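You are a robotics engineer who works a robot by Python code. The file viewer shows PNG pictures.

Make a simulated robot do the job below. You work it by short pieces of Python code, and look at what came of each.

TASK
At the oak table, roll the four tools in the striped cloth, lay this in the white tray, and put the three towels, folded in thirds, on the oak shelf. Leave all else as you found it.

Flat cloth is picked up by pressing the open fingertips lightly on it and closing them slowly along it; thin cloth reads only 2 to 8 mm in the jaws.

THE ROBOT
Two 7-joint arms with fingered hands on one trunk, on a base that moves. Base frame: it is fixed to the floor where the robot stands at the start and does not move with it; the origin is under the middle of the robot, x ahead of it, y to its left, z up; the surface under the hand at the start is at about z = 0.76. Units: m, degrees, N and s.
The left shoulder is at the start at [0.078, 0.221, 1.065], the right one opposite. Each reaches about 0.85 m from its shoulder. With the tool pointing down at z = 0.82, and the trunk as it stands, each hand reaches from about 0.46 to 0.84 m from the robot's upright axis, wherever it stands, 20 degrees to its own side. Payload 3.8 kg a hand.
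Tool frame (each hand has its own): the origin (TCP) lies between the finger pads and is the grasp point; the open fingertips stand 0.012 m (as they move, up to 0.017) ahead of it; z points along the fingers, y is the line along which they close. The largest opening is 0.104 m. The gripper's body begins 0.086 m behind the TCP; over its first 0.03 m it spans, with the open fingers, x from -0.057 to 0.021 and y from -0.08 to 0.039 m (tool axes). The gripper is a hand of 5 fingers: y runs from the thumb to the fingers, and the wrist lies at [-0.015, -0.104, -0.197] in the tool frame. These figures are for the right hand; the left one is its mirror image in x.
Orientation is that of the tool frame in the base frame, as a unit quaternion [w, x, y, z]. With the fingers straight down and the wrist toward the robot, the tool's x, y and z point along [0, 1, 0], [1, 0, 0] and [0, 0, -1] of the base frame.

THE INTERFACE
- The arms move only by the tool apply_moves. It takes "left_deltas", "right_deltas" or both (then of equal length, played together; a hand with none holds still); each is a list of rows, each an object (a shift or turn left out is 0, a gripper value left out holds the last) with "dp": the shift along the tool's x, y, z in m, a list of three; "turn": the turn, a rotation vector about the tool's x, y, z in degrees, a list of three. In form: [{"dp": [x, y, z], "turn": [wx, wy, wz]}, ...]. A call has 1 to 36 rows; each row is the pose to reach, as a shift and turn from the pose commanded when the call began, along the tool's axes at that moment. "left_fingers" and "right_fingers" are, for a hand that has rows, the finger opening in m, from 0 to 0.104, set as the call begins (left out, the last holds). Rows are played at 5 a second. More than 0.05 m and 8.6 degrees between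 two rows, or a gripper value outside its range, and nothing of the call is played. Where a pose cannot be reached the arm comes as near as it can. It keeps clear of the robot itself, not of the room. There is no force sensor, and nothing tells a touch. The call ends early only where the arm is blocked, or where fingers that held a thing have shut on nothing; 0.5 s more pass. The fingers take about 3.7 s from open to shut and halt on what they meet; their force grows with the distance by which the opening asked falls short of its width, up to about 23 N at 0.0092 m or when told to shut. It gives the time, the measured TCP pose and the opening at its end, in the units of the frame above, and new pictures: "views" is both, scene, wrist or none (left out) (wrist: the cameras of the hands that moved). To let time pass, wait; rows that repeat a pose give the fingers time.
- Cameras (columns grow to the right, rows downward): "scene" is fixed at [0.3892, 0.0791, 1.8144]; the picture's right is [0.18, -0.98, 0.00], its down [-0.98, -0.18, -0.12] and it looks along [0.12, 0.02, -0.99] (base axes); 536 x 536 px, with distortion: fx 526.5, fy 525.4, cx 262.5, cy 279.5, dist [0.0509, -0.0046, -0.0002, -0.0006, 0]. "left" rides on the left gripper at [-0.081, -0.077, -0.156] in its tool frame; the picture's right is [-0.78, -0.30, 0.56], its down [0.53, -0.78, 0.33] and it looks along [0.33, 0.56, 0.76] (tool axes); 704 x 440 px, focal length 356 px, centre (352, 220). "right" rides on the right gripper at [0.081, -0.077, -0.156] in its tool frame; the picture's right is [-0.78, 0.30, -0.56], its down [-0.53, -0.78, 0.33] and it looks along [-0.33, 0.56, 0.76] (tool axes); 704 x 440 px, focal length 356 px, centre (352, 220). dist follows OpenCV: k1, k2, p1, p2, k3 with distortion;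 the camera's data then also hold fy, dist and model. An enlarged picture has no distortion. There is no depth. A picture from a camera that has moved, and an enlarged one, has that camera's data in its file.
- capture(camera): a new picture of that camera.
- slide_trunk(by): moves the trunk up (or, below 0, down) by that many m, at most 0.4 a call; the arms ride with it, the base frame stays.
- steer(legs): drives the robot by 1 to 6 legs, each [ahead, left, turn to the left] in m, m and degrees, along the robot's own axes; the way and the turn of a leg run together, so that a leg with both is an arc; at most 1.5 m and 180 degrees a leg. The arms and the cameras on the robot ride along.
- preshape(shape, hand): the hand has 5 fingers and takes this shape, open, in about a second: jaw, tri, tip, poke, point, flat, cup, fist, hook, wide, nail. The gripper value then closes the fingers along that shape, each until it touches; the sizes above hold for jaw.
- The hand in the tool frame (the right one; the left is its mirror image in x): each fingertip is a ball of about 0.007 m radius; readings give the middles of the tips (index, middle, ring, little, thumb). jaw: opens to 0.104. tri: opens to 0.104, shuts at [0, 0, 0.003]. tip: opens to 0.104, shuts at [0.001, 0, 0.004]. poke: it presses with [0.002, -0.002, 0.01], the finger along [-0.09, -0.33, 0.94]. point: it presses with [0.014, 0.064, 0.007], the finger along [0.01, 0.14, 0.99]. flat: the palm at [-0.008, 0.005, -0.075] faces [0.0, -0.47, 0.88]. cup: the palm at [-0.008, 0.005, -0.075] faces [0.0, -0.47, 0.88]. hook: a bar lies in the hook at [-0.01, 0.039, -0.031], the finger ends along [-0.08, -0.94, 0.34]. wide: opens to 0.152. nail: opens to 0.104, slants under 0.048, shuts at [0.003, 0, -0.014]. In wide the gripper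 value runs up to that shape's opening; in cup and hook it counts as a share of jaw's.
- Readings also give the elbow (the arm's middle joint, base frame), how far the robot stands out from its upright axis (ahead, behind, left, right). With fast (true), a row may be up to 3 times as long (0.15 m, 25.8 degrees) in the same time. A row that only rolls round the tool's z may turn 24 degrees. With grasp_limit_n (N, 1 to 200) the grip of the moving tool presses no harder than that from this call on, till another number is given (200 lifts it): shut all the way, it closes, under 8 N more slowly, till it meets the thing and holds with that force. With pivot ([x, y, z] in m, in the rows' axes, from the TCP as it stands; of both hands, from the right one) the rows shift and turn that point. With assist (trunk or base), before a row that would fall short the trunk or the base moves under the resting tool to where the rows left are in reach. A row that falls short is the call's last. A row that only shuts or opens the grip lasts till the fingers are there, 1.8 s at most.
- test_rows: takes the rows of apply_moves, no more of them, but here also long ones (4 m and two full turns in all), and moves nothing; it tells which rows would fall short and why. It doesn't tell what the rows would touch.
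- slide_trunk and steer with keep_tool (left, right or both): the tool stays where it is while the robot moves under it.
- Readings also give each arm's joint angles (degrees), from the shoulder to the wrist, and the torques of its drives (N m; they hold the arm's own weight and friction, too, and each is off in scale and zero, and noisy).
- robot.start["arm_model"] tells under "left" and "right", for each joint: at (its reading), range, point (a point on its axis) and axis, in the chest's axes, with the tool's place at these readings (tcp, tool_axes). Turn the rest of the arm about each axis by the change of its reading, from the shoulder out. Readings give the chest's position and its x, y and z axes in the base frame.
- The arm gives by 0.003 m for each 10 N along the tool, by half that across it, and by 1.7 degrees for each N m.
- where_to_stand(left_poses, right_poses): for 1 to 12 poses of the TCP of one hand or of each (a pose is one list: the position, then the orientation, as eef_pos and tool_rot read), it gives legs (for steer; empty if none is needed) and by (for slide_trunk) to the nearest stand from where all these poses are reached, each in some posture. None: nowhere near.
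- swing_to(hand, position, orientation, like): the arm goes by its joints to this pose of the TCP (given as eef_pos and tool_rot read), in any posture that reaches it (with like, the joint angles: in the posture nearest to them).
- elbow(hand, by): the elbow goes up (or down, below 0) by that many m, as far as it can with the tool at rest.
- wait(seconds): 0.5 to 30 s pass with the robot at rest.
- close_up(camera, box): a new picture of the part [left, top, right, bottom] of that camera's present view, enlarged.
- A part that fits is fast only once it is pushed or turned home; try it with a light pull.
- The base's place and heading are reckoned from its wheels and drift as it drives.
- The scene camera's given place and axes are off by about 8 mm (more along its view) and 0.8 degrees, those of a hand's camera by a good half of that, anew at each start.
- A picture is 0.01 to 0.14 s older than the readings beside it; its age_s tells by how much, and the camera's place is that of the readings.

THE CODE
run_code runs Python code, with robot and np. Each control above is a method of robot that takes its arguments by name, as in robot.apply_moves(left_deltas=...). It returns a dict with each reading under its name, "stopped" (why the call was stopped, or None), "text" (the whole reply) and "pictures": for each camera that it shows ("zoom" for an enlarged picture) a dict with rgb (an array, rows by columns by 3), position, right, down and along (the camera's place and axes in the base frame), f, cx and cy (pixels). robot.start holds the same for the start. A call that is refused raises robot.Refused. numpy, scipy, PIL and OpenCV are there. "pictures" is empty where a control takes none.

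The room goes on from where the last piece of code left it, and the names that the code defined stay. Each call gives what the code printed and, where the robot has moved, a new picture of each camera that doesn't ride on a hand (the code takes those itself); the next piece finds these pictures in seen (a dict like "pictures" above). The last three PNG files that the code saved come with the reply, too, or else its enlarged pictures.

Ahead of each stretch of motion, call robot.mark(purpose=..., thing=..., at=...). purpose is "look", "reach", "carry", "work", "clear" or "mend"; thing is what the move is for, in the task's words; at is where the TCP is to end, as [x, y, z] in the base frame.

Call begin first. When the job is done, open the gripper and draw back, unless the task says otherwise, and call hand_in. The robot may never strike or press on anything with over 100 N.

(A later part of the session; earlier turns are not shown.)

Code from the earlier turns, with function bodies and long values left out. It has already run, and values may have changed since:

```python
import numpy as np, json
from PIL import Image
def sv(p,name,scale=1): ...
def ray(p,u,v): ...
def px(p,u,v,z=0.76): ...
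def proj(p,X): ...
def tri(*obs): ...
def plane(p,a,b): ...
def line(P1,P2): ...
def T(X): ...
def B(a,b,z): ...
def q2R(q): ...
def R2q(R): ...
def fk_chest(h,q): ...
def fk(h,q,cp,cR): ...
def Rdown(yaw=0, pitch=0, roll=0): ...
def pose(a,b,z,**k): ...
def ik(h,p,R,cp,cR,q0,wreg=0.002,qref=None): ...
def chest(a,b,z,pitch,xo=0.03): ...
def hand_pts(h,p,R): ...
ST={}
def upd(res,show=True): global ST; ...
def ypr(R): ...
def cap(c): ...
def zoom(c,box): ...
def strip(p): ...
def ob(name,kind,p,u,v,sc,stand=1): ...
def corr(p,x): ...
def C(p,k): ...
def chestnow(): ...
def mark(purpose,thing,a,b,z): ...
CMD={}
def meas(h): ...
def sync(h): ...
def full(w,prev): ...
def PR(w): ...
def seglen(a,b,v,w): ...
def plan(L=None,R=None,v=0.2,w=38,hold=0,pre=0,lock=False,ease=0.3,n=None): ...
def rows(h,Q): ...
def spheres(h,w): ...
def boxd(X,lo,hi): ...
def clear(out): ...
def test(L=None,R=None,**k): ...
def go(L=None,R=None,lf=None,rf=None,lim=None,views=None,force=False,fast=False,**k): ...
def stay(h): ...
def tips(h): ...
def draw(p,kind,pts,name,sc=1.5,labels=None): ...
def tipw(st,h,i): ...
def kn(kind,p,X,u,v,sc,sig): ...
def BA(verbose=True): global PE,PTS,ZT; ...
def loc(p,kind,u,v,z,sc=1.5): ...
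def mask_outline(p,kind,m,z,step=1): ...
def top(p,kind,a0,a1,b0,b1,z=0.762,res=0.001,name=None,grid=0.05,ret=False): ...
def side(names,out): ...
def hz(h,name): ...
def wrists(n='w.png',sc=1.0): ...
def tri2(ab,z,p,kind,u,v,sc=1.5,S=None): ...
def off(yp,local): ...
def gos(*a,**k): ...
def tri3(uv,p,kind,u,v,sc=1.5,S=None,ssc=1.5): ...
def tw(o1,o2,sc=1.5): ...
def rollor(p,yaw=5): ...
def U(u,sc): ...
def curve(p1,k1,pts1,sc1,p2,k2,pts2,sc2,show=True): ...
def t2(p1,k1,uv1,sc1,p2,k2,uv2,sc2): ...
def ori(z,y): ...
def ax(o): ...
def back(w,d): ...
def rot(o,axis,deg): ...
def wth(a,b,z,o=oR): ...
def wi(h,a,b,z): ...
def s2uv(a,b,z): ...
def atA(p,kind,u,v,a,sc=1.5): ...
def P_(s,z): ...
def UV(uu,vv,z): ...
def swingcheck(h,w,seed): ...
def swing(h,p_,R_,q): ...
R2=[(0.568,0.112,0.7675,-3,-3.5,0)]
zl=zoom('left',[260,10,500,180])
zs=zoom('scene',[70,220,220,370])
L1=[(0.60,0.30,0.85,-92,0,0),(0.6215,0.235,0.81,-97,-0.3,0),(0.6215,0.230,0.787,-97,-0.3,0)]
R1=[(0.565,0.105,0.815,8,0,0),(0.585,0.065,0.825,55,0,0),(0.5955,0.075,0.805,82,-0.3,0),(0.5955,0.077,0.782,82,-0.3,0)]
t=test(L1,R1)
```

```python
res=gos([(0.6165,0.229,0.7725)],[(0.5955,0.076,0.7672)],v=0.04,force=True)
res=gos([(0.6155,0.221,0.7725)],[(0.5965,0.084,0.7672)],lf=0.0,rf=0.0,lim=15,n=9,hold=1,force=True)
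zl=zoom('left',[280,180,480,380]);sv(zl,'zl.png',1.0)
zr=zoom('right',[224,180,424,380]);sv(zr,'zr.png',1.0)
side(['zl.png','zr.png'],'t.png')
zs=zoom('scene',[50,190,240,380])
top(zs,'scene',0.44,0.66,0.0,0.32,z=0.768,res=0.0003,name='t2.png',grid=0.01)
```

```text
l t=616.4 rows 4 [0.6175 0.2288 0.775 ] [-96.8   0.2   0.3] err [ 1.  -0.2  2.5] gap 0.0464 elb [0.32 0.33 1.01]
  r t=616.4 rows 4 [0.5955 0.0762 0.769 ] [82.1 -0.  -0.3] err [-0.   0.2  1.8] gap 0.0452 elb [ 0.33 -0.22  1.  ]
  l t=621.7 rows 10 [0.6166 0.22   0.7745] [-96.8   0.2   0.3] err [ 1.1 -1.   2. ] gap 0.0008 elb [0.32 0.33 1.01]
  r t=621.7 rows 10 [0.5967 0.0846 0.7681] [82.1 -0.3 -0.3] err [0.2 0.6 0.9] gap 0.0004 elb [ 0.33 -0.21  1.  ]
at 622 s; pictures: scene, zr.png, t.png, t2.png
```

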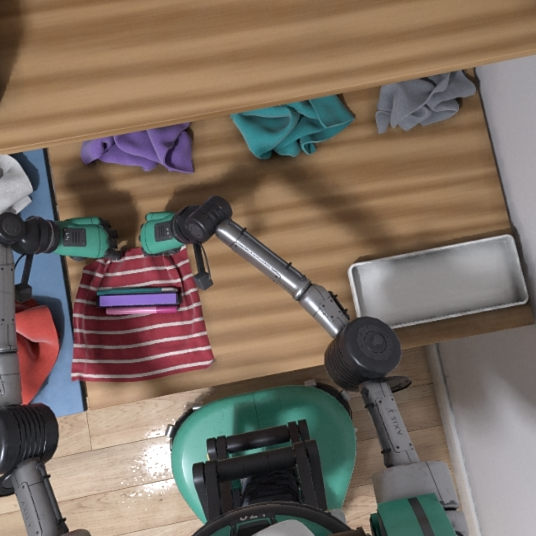

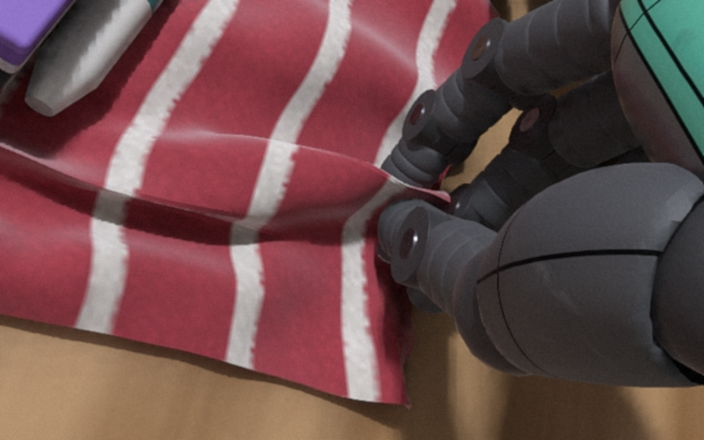

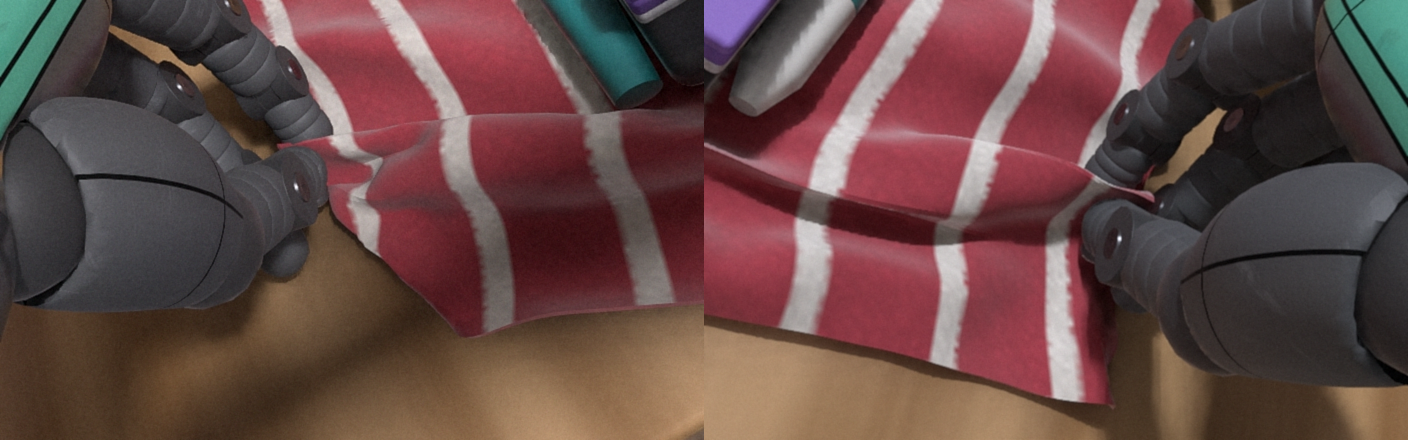

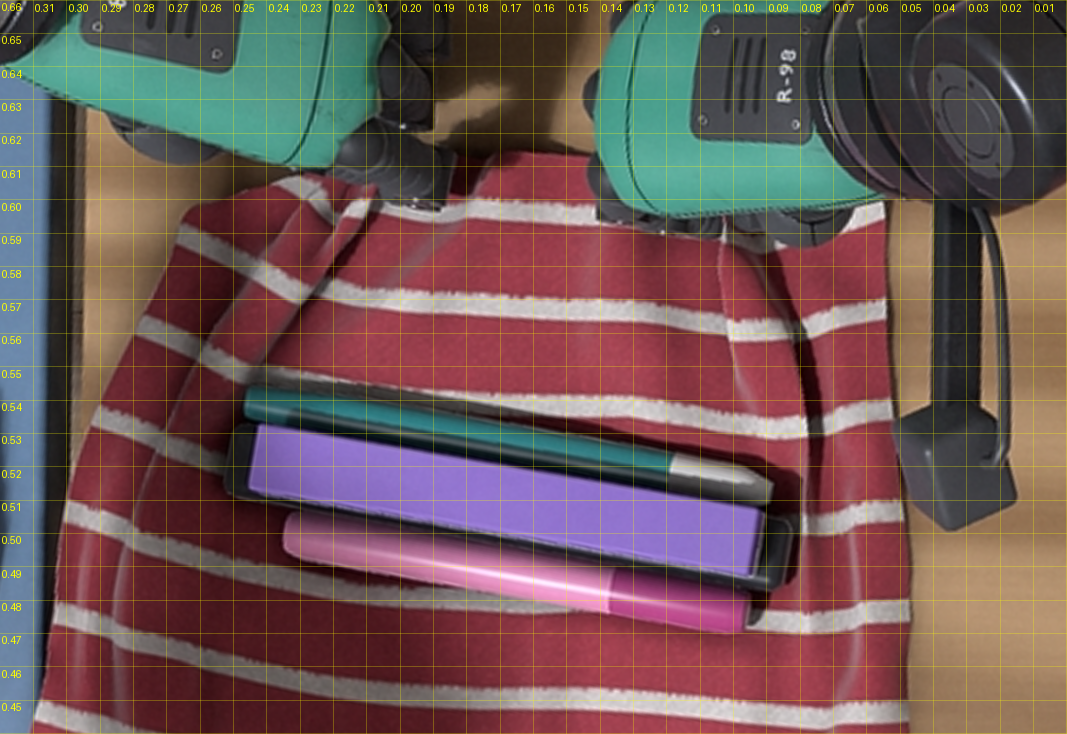

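```python
u=np.array([0.989,-0.151])
FL0=meas('left').copy();FR0=meas('right').copy()
def flipwp(h,s,hh,tilt,s0,F0):
    t_=np.radians(tilt);ds=s-0.0035*np.sin(t_)-s0;q=F0[:2]+ds*u
    z=F0[2]+(hh-0.007)+0.0035*(np.cos(t_)-1)
    return (q[0],q[1],z,-97 if h=='left' else 82,0,tilt if h=='left' else -tilt)
PL=[(0.086,0.028,2),(0.068,0.048,7),(0.025,0.065,16),(-0.005,0.058,26),(-0.021,0.043,34),(-0.027,0.028,40)]
PRr=[(0.093,0.029,2),(0.073,0.053,7),(0.025,0.072,16),(-0.009,0.063,26),(-0.027,0.045,34),(-0.034,0.026,40)]
L1=[flipwp('left',*x,0.094,FL0) for x in PL];R1=[flipwp('right',*x,0.1015,FR0) for x in PRr]
t=test(L1,R1,lock=True)
mark('work','striped cloth',*L1[-1][:3])
if 'every row' in t['text']:
    res=gos(L1,R1,lock=True,v=0.06,w=20,force=True,views='both')
    sv(res['pictures']['left'],'l.png',1.5);sv(res['pictures']['right'],'r.png',1.5)
    zs=zoom('scene',[50,210,240,400])
    top(zs,'scene',0.40,0.60,0.0,0.32,z=0.772,res=0.0003,name='t2.png',grid=0.01)
```

```text
8 rows {'shelf': 0.01, 'wall': 0.237, 'hands': -0.017}
every row is in reach
left fingertips at the last pose, as now bent (base frame): [[0.377, 0.381, 0.788], [0.384, 0.409, 0.801], [0.398, 0.401, 0.813], [0.401, 0.4, 0.831], [0.376, 0.393, 0.794]]
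right fingertips at the last pose, as now bent (base frame): [[0.385, 0.281, 0.78], [0.402, 0.264, 0.792], [0.411, 0.275, 0.804], [0.413, 0.277, 0.823], [0.389, 0.269, 0.785]]
  l t=625.7 rows 18 [0.4955 0.2389 0.7943] [-96.7   0.6  40.5] err [ 0.8  0.2 -0.4] gap 0.0008 elb [0.11 0.5  1.03]
  r t=625.7 rows 18 [0.46   0.105  0.7871] [ 82.2  -0.1 -40.1] err [-0.4 -0.4  0.8] gap 0.0004 elb [ 0.29 -0.31  0.95]
at 626 s; pictures: scene, l.png, r.png, t2.png
```

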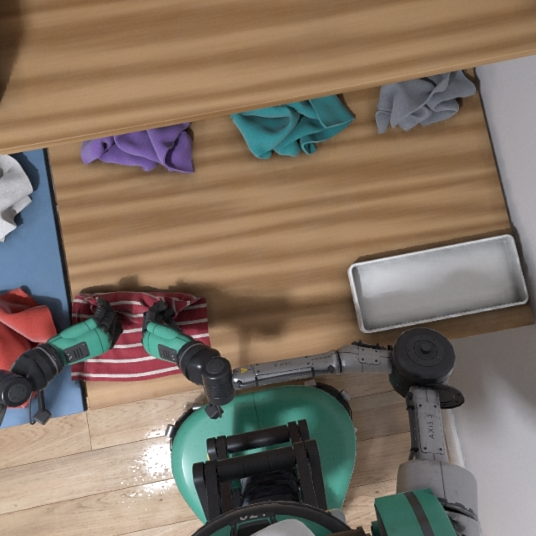

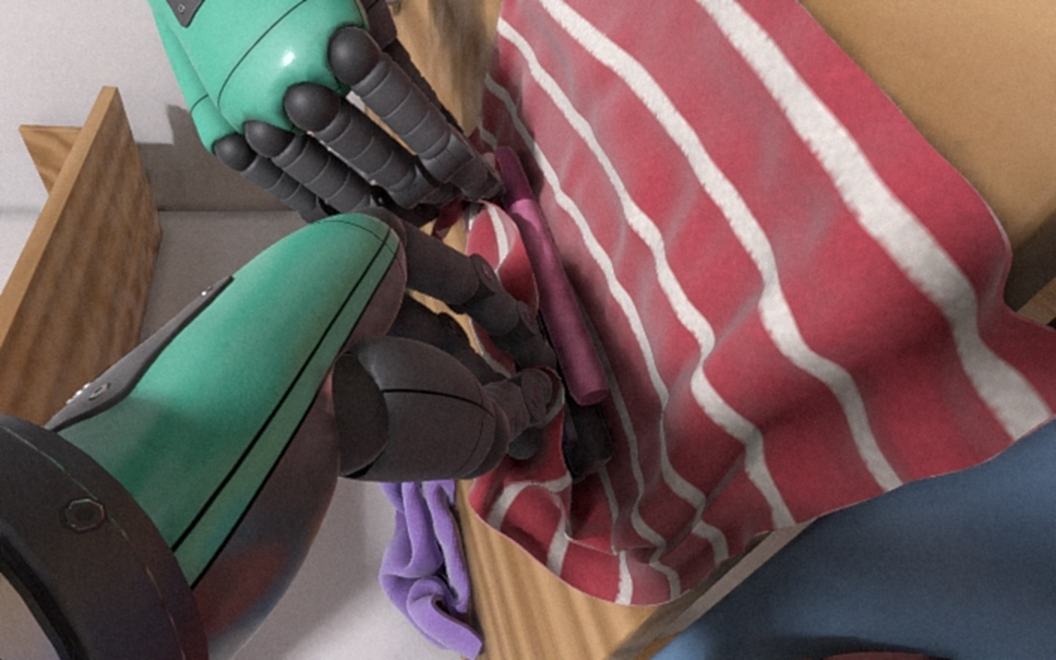

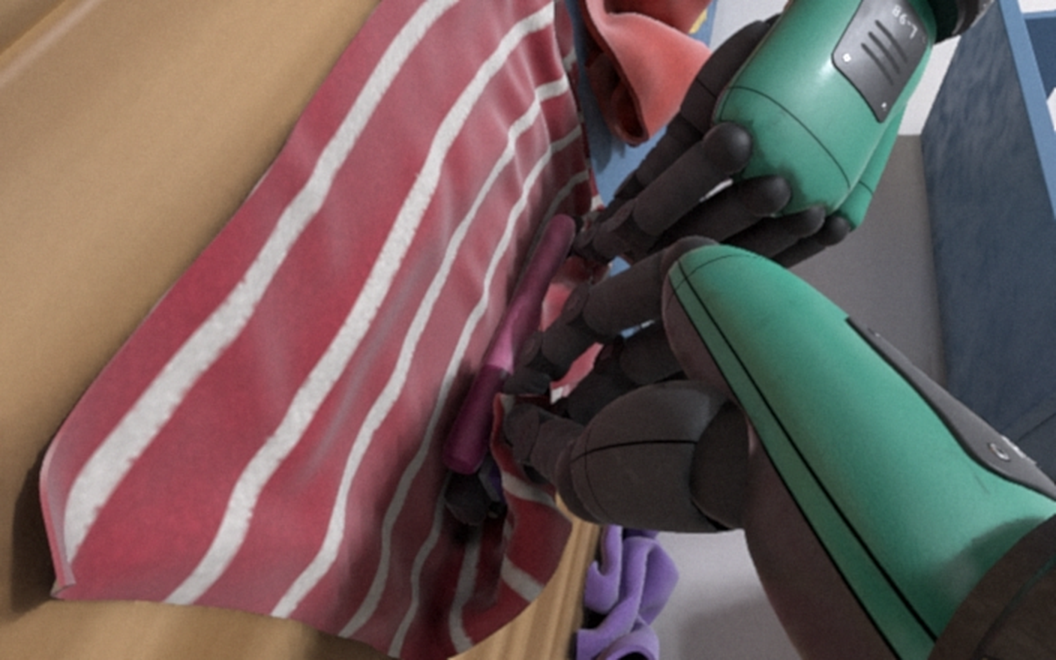

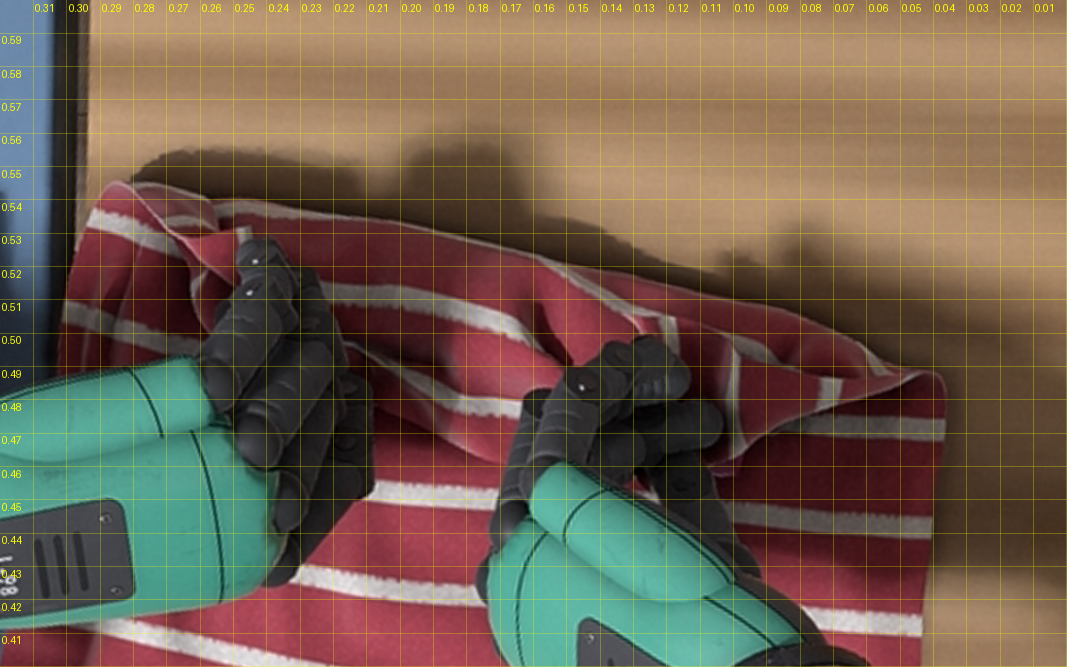

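```python
zl=zoom('left',[270,200,510,420]);sv(zl,'zl.png',1.5)
zr=zoom('right',[240,220,480,440]);sv(zr,'zr.png',1.5)
zs=zoom('scene',[60,255,220,365]);sv(zs,'zs.png',1.6)
print(tips('left'),tips('right'))
```

```text
[[0.4905 0.2197 0.7886]
 [0.5053 0.2431 0.7998]
 [0.516  0.2302 0.8133]
 [0.5191 0.2284 0.8306]
 [0.4933 0.2312 0.7941]] [[0.4601 0.1225 0.7805]
 [0.4686 0.1003 0.7926]
 [0.4822 0.108  0.8056]
 [0.4849 0.1086 0.8234]
 [0.4604 0.1103 0.7864]]
at 626 s; pictures: zl.png, zr.png, zs.png
```

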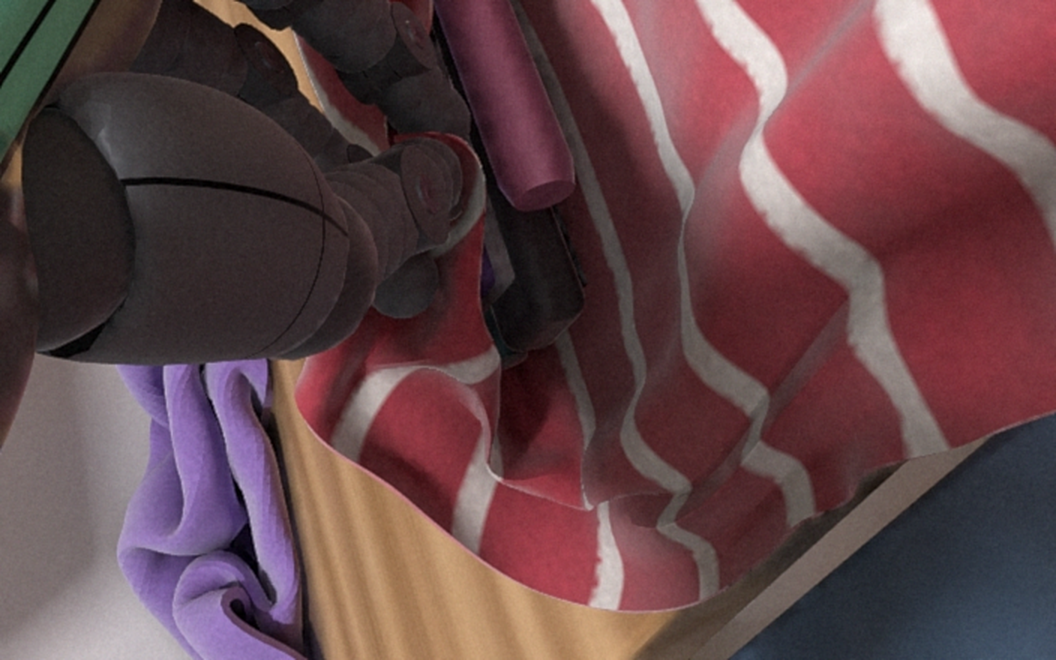

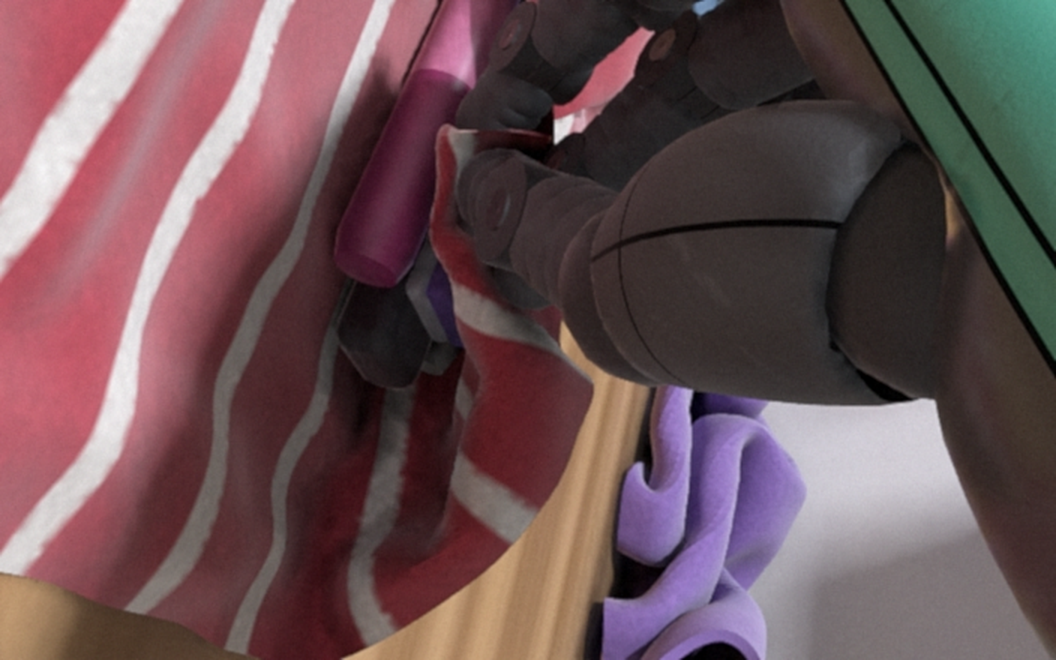

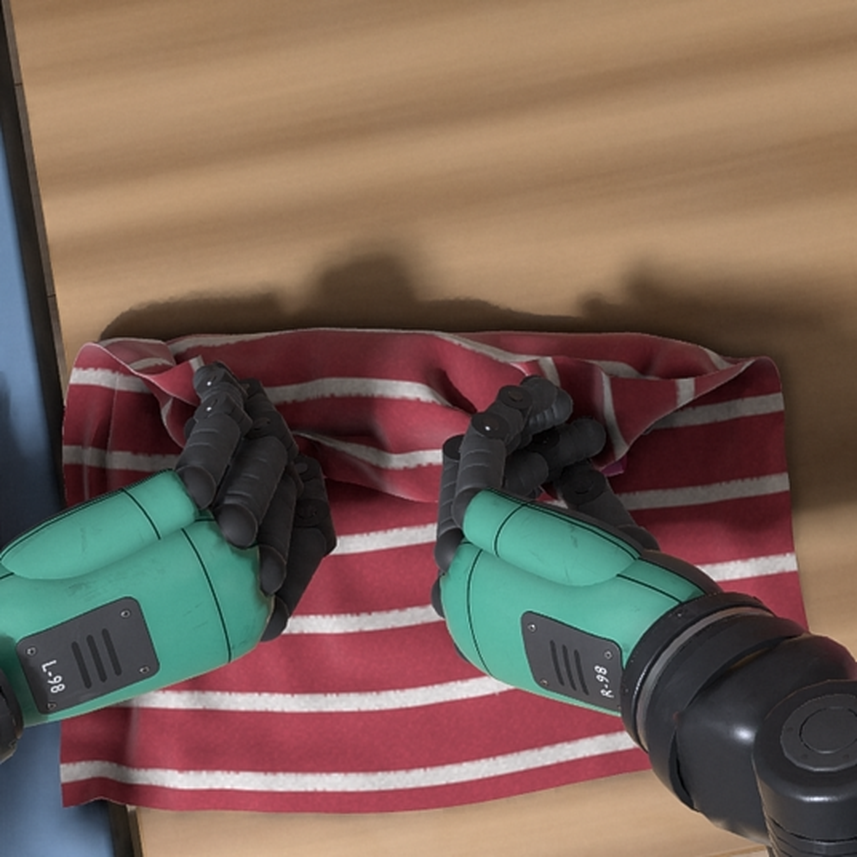

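```python
v_=np.array([0.151,0.989])
def mv(h,ds,dv,dz,base=None):
    c=np.array(CMD[h] if base is None else base);q=c[:2]+ds*u+dv*v_;return (q[0],q[1],c[2]+dz)+tuple(c[3:])
res=gos([mv('left',-0.009,0.003,-0.005)],[mv('right',-0.007,-0.003,-0.002)],v=0.02,force=True)
res=gos([mv('left',-0.003,0.014,-0.001)],[mv('right',-0.003,-0.014,-0.001)],lf=0.046,rf=0.046,n=8,ease=0,force=True)
zl=zoom('left',[270,200,510,420]);sv(zl,'zl.png',1.0)
zr=zoom('right',[240,220,480,440]);sv(zr,'zr.png',1.0)
side(['zl.png','zr.png'],'t.png')
zs=zoom('scene',[60,255,220,365]);sv(zs,'zs.png',1.6)
print(tips('left'),tips('right'))
```

```text
l t=627.3 rows 5 [0.487  0.2425 0.79  ] [-96.8   0.5  40.5] err [ 0.7 -0.4  0.3] gap 0.0008 elb [0.1  0.5  1.04]
  r t=627.3 rows 5 [0.4525 0.1034 0.7852] [ 82.3  -0.2 -40.1] err [-0.5 -0.1  0.9] gap 0.0 elb [ 0.29 -0.31  0.95]
  l t=629.2 rows 8 [0.4869 0.2571 0.7884] [-96.8   0.5  40.5] err [ 1.5 -0.1 -0.3] gap 0.0444 elb [0.1  0.5  1.05]
  r t=629.2 rows 8 [0.4475 0.09   0.7829] [ 82.2  -0.3 -40.1] err [-0.4 -0.1 -0.4] gap 0.0456 elb [ 0.28 -0.32  0.95]
[[0.4819 0.2275 0.7815]
 [0.4937 0.2264 0.7929]
 [0.5046 0.2235 0.8066]
 [0.5076 0.2226 0.8253]
 [0.492  0.2876 0.7854]] [[0.4493 0.1204 0.7758]
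 [0.463  0.1196 0.7867]
 [0.4733 0.1167 0.8002]
 [0.4755 0.1186 0.8193]
 [0.4454 0.0594 0.7796]]
at 629 s; pictures: scene, zr.png, t.png, zs.png
```

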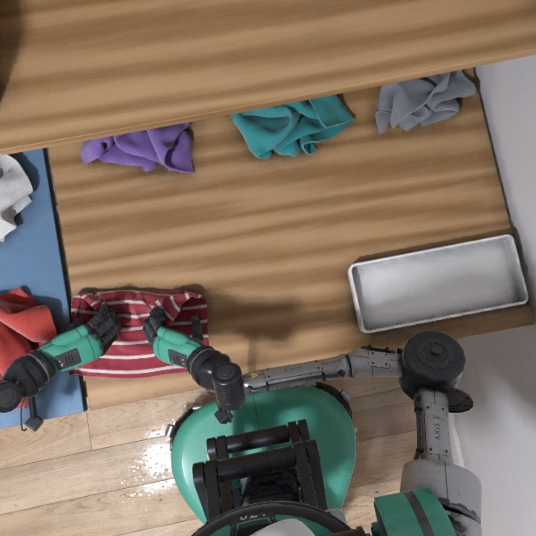

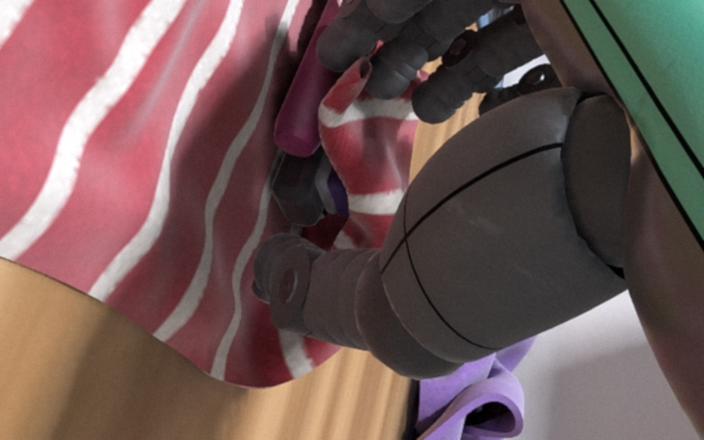

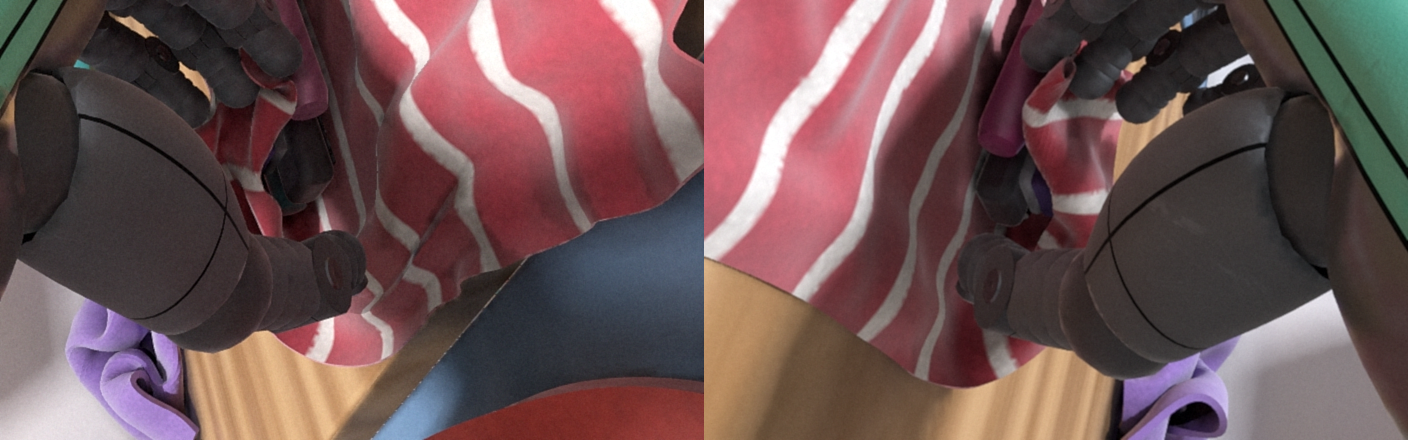

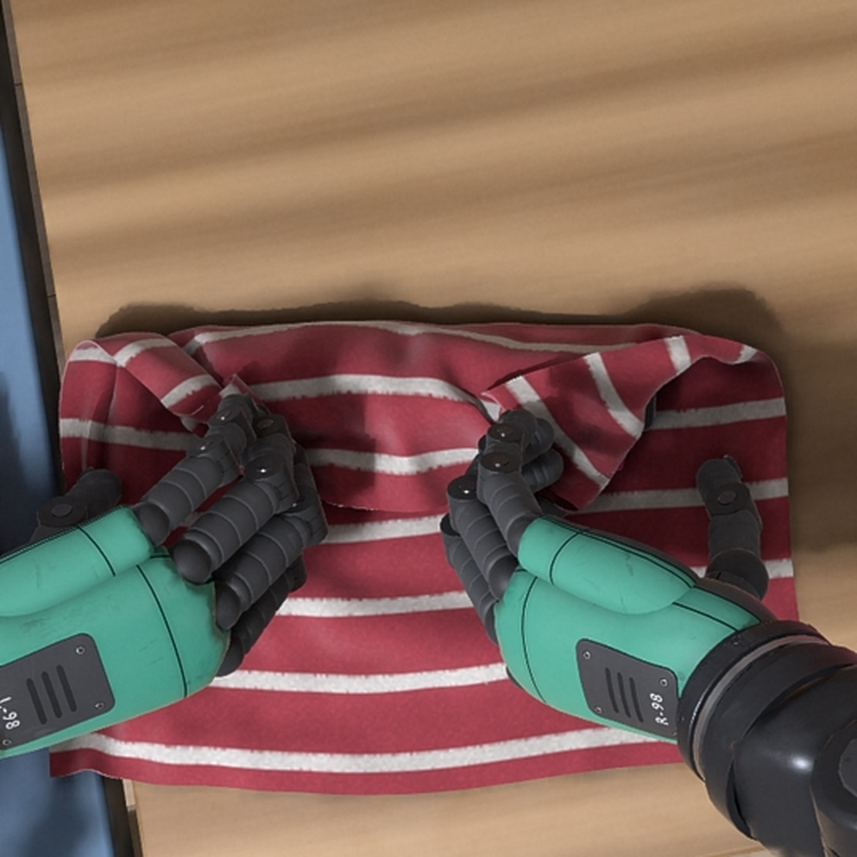

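```python
print(meas('left'),meas('right'))
print(ST['left_joint angles'],ST['right_joint angles'])
z=zoom('scene',[50,210,240,400]); sv(z,'z.png')
l=cap('left'); r=cap('right'); sv(l,'l.png',1.5); sv(r,'r.png',1.5)
```

```text
[  0.4869   0.2571   0.7884 -96.7955   0.5418  40.506 ] [  0.4475   0.09     0.7829  82.2209  -0.257  -40.1304]
[17.1, 79.6, -29.4, 113.1, 114.4, -31.9, -110.5] [64.4, 26.1, -87.4, 115.8, 12.7, -58.4, 3.9]
at 629 s; pictures: z.png, l.png, r.png
```

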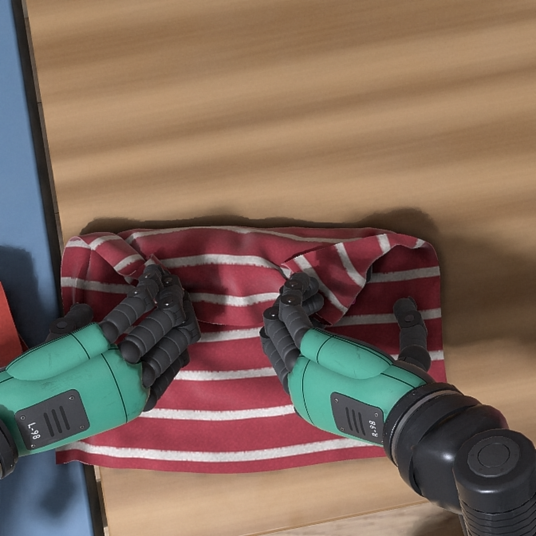

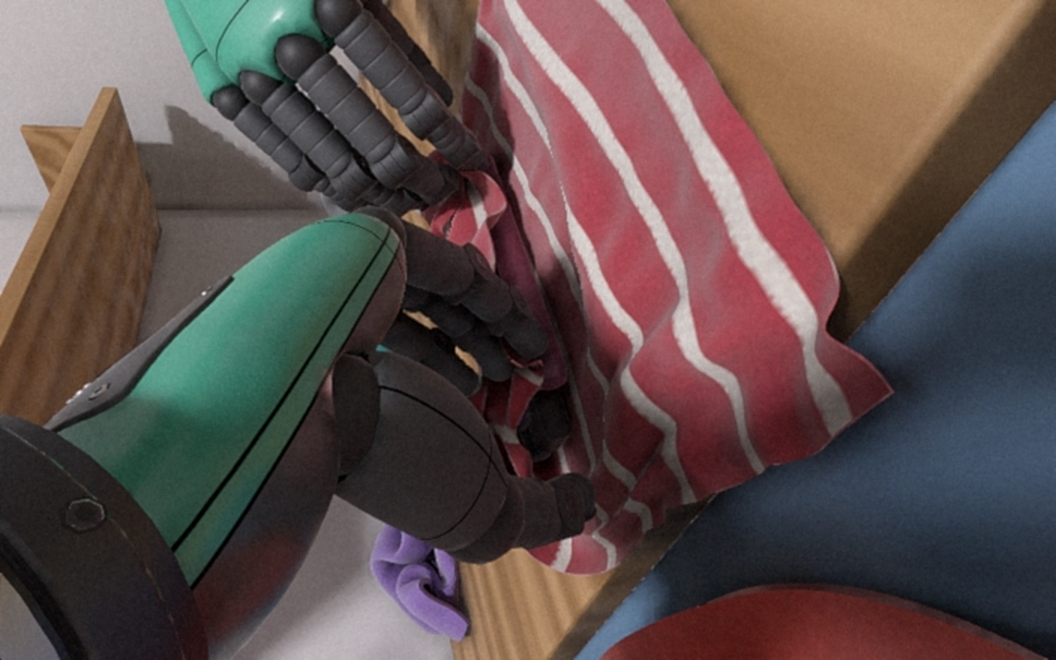

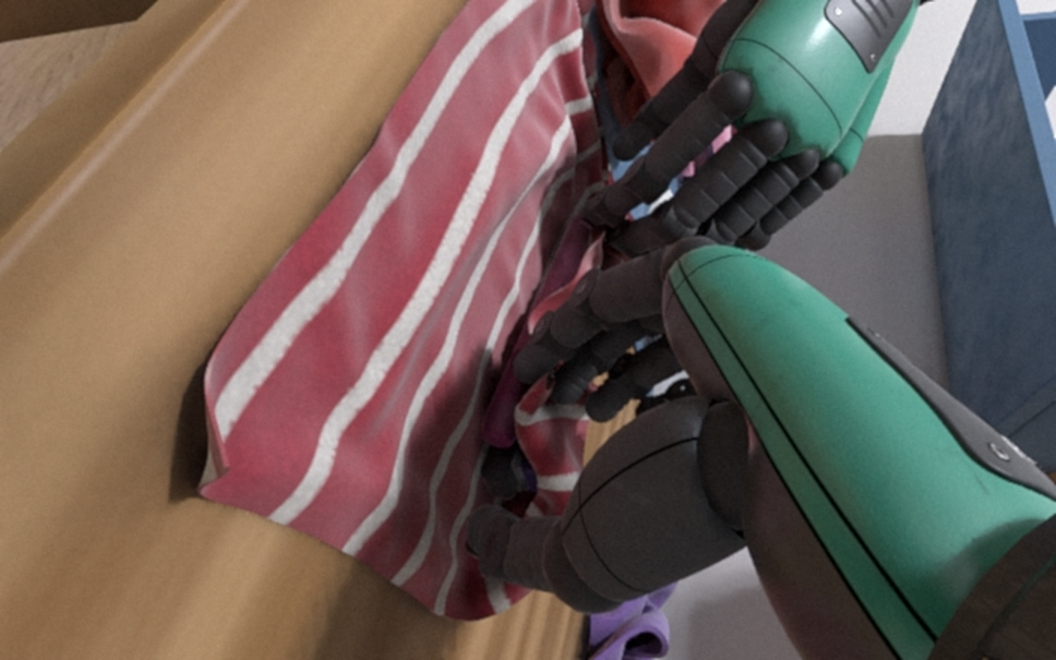

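```python
z1=zoom('scene',[65,275,145,355]); sv(z1,'z1.png',1.3)
z2=zoom('scene',[135,275,215,355]); sv(z2,'z2.png',1.3)
side(['z1.png','z2.png'],'zz.png')
l1=zoom('left',[250,100,470,400]); sv(l1,'l1.png',1.5)
r1=zoom('right',[250,130,470,430]); sv(r1,'r1.png',1.5)
side(['l1.png','r1.png'],'lr.png')
print(tips('left').round(3),tips('right').round(3))
```

```text
[[0.482 0.227 0.781]
 [0.494 0.226 0.793]
 [0.505 0.223 0.807]
 [0.508 0.223 0.825]
 [0.492 0.288 0.785]] [[0.449 0.12  0.776]
 [0.463 0.12  0.787]
 [0.473 0.117 0.8  ]
 [0.476 0.119 0.819]
 [0.445 0.059 0.78 ]]
at 629 s; pictures: zz.png, l1.png, r1.png
```

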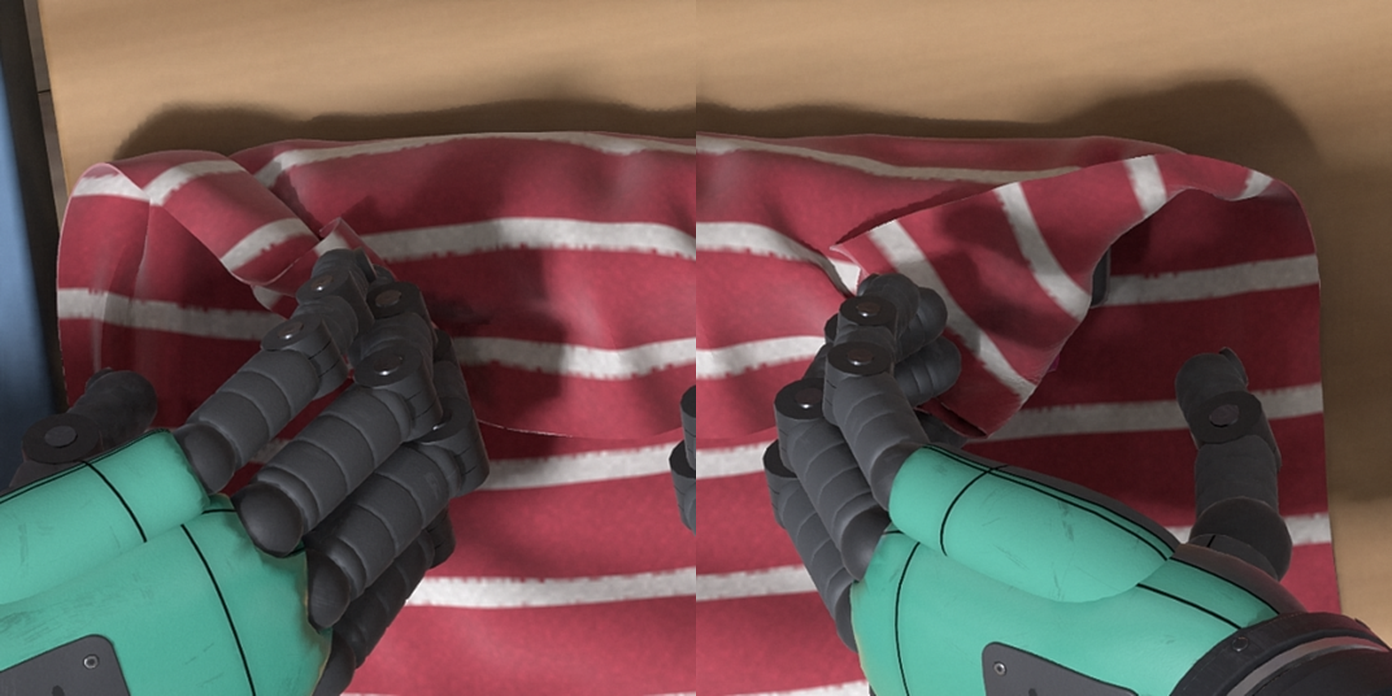

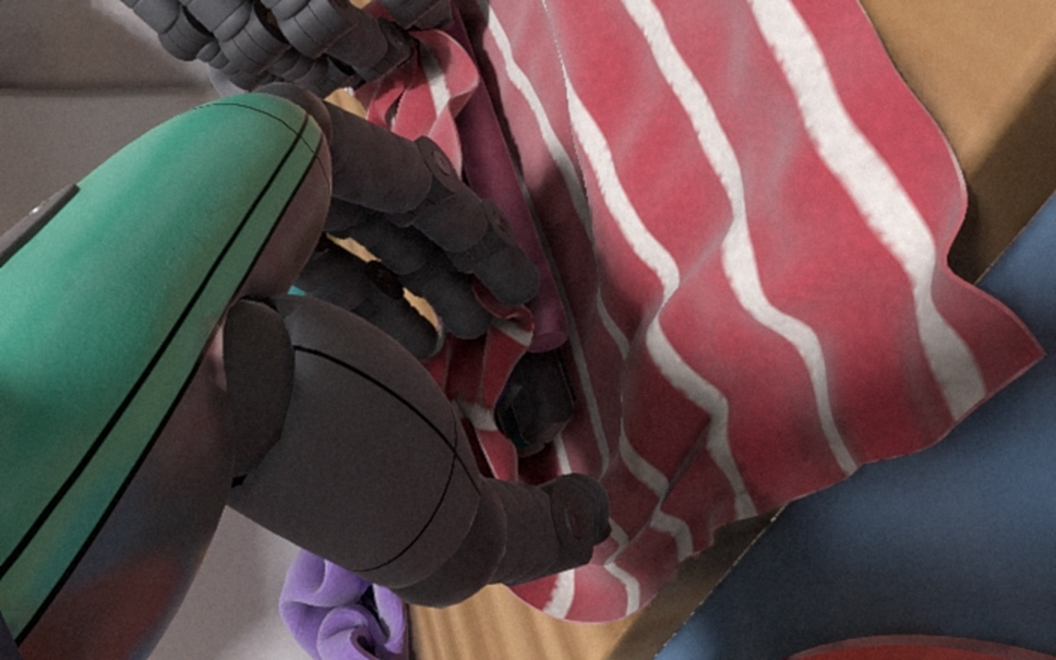

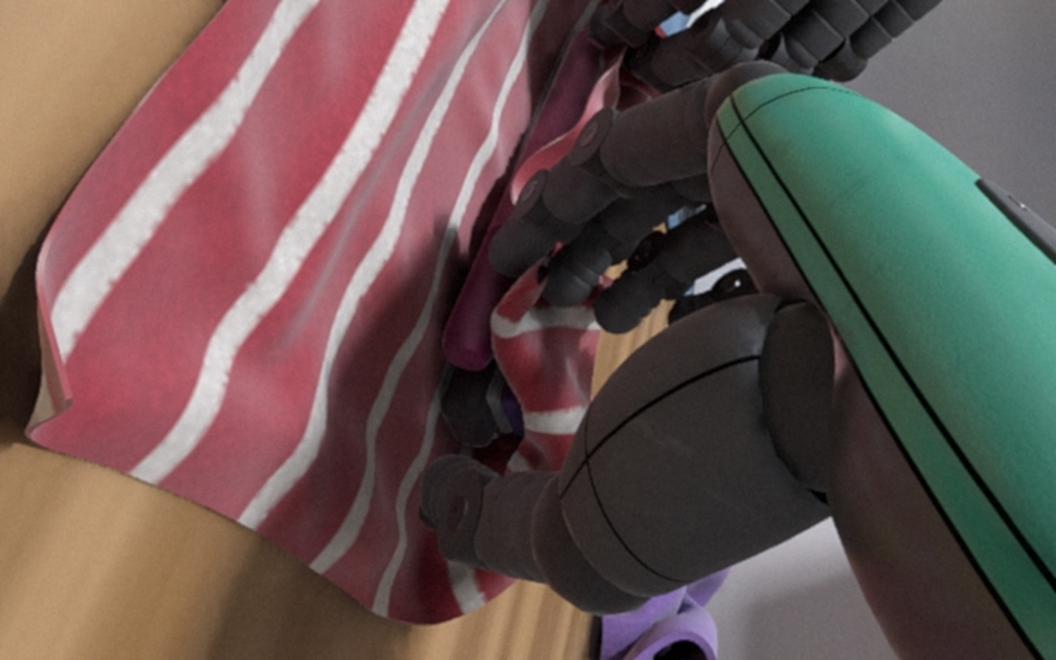

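```python
zz=zoom('scene',[50,280,240,400])
top(zz,'scene',0.30,0.58,0.0,0.36,z=0.763,res=0.0004,name='ts.png',grid=0.02)
top(l,'left',0.30,0.58,0.0,0.36,z=0.766,res=0.0004,name='tl.png',grid=0.02)
top(r,'right',0.30,0.58,0.0,0.36,z=0.762,res=0.0004,name='tr.png',grid=0.02)
```

```text
at 629 s; pictures: ts.png, tl.png, tr.png
```

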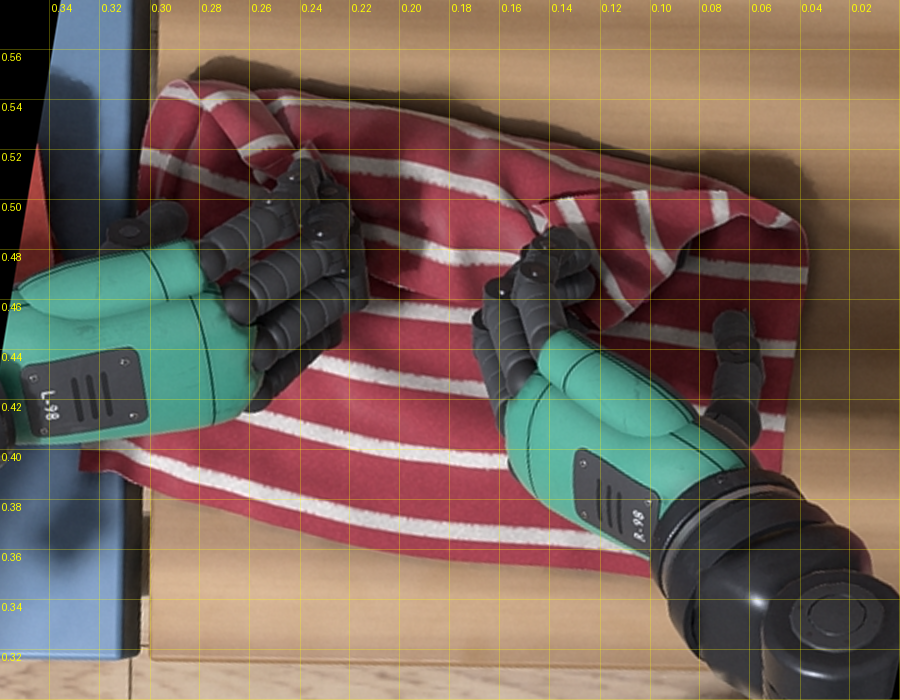

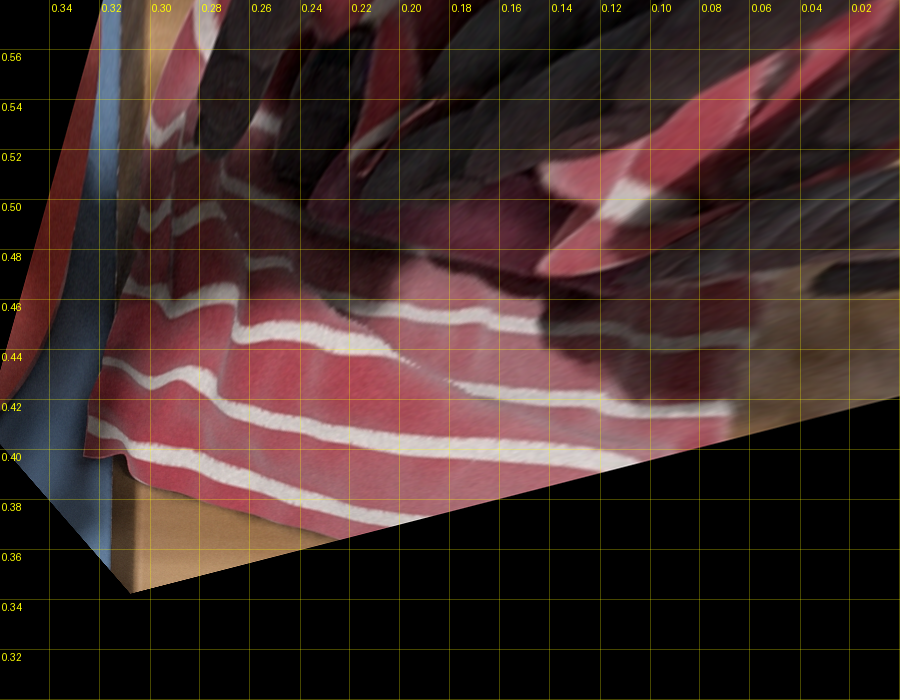

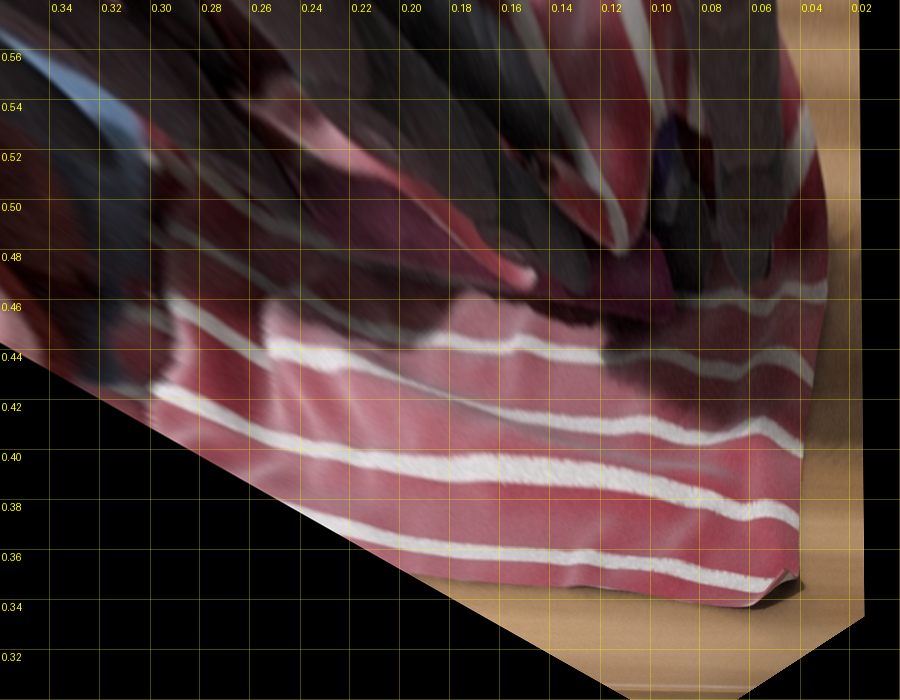

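```python
PL=(0.385,0.260,0.7725,-102,-0.3,0); PRr=(0.352,0.076,0.7680,84,-0.3,0)
Lw=[mv('left',-0.022,0,0.010),(0.425,0.259,0.815,-100,0,18),(0.388,0.260,0.795,-102,-0.3,2),PL[:2]+(0.782,)+PL[3:]]
Rw=[mv('right',-0.022,0,0.010),(0.390,0.082,0.810,83,0,-18),(0.355,0.076,0.790,84,-0.3,-2),PRr[:2]+(0.777,)+PRr[3:]]
t=test(L=Lw,R=Rw,lock=True)
print(t.keys())
for h,w in (('left',PL),('right',PRr)):
    p_,R_=PR(w);q,e,m,P=ik(h,p_,R_,*chestnow(),np.array(ST[h+'_joint angles']));print(h,q.round(),e,m,T(P[3]).round(2))
print(robot.start['arm_model']['left'])
```

```text
9 rows {'shelf': 0.225, 'wall': 0.43, 'hands': 0.015}
every row is in reach
left fingertips at the last pose, as now bent (base frame): [[0.265, 0.351, 0.778], [0.281, 0.354, 0.778], [0.298, 0.356, 0.782], [0.313, 0.357, 0.794], [0.261, 0.413, 0.779]]
right fingertips at the last pose, as now bent (base frame): [[0.287, 0.225, 0.772], [0.304, 0.231, 0.773], [0.32, 0.234, 0.777], [0.333, 0.24, 0.789], [0.309, 0.168, 0.774]]
dict_keys(['stopped', 'text', 'every row is in reach', 'left fingertips at the last pose, as now bent (base frame)', 'right fingertips at the last pose, as now bent (base frame)', 'pictures'])
left [ 27.  70. -30. 109. 104. -76. -80.] 2.872027270070665e-16 34.8765190362427 [0.12 0.49 1.01]
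right [ 55.  29. -72. 116.  57. -64.  -9.] 1.6794701175073966e-16 28.4782333922697 [ 0.26 -0.34  0.93]
{'at': [37.21, 64.94, 7.12, 122.73, 64.96, -96.45, 26.8], 'range': [[-66.0, 170.0], [-23.0, 147.0], [-147.0, 147.0], [2.0, 144.0], [-164.0, 164.0], [-115.0, 115.0], [-172.0, 172.0]], 'point': [[0.0396, 0.152, 0.0002], [0.0396, 0.221, 0.0002], [0.0621, 0.3004, -0.0293], [0.1358, 0.4871, -0.0779], [0.203, 0.4637, 0.0048], [0.3075, 0.3643, 0.1749], [0.3505, 0.3646, 0.1405]], 'axis': [[0.0, -1.0, -0.0001], [0.7962, 0.0, 0.605], [-0.2563, -0.9059, 0.3372], [0.6426, -0.4203, -0.6406], [-0.4689, 0.4456, -0.7626], [-0.277, -0.8941, -0.352], [-0.7807, -0.0042, 0.6249]], 'slides': [False, False, False, False, False, False, False], 'tcp': [0.4576, 0.3501, 0.0096], 'tool_axes': [[-0.0053, 1.0, 0.0], [0.9689, 0.0051, 0.2475], [0.2475, 0.0013, -0.9689]]}
at 629 s; pictures: scene
```

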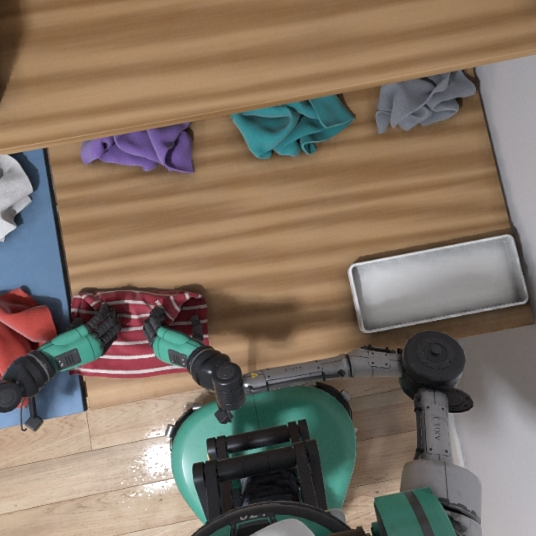

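```python
mark('reach','striped cloth',*PL[:3])
res=gos(L=Lw,R=Rw,lock=True,v=0.13,w=30,views='wrist')
l=res['pictures']['left'];r=res['pictures']['right'];sv(l,'l.png',1.5);sv(r,'r.png',1.5)
z=zoom('scene',[50,230,240,420]); sv(z,'z.png',1.4)
print(tips('left').round(3),tips('right').round(3));print(ST['left_joint angles'],ST['right_joint angles'])
```

```text
l t=631.7 rows 10 [0.3858 0.26   0.7815] [-102.3    0.1    0.3] err [ 0.8 -0.  -0.5] gap 0.0444 elb [0.12 0.49 1.01]
  r t=631.7 rows 10 [0.3518 0.0754 0.7766] [84.1 -0.6 -0.2] err [-0.2 -0.6 -0.4] gap 0.0456 elb [ 0.28 -0.35  0.96]
[[0.374 0.232 0.777]
 [0.39  0.229 0.778]
 [0.407 0.223 0.781]
 [0.421 0.22  0.794]
 [0.392 0.29  0.779]] [[0.349 0.106 0.772]
 [0.366 0.106 0.772]
 [0.383 0.102 0.776]
 [0.397 0.103 0.789]
 [0.348 0.045 0.773]]
[27.7, 70.8, -30.0, 109.6, 105.2, -76.4, -79.7] [63.8, 30.8, -78.8, 116.3, 60.7, -59.3, -4.3]
at 632 s; pictures: scene, l.png, r.png, z.png
```

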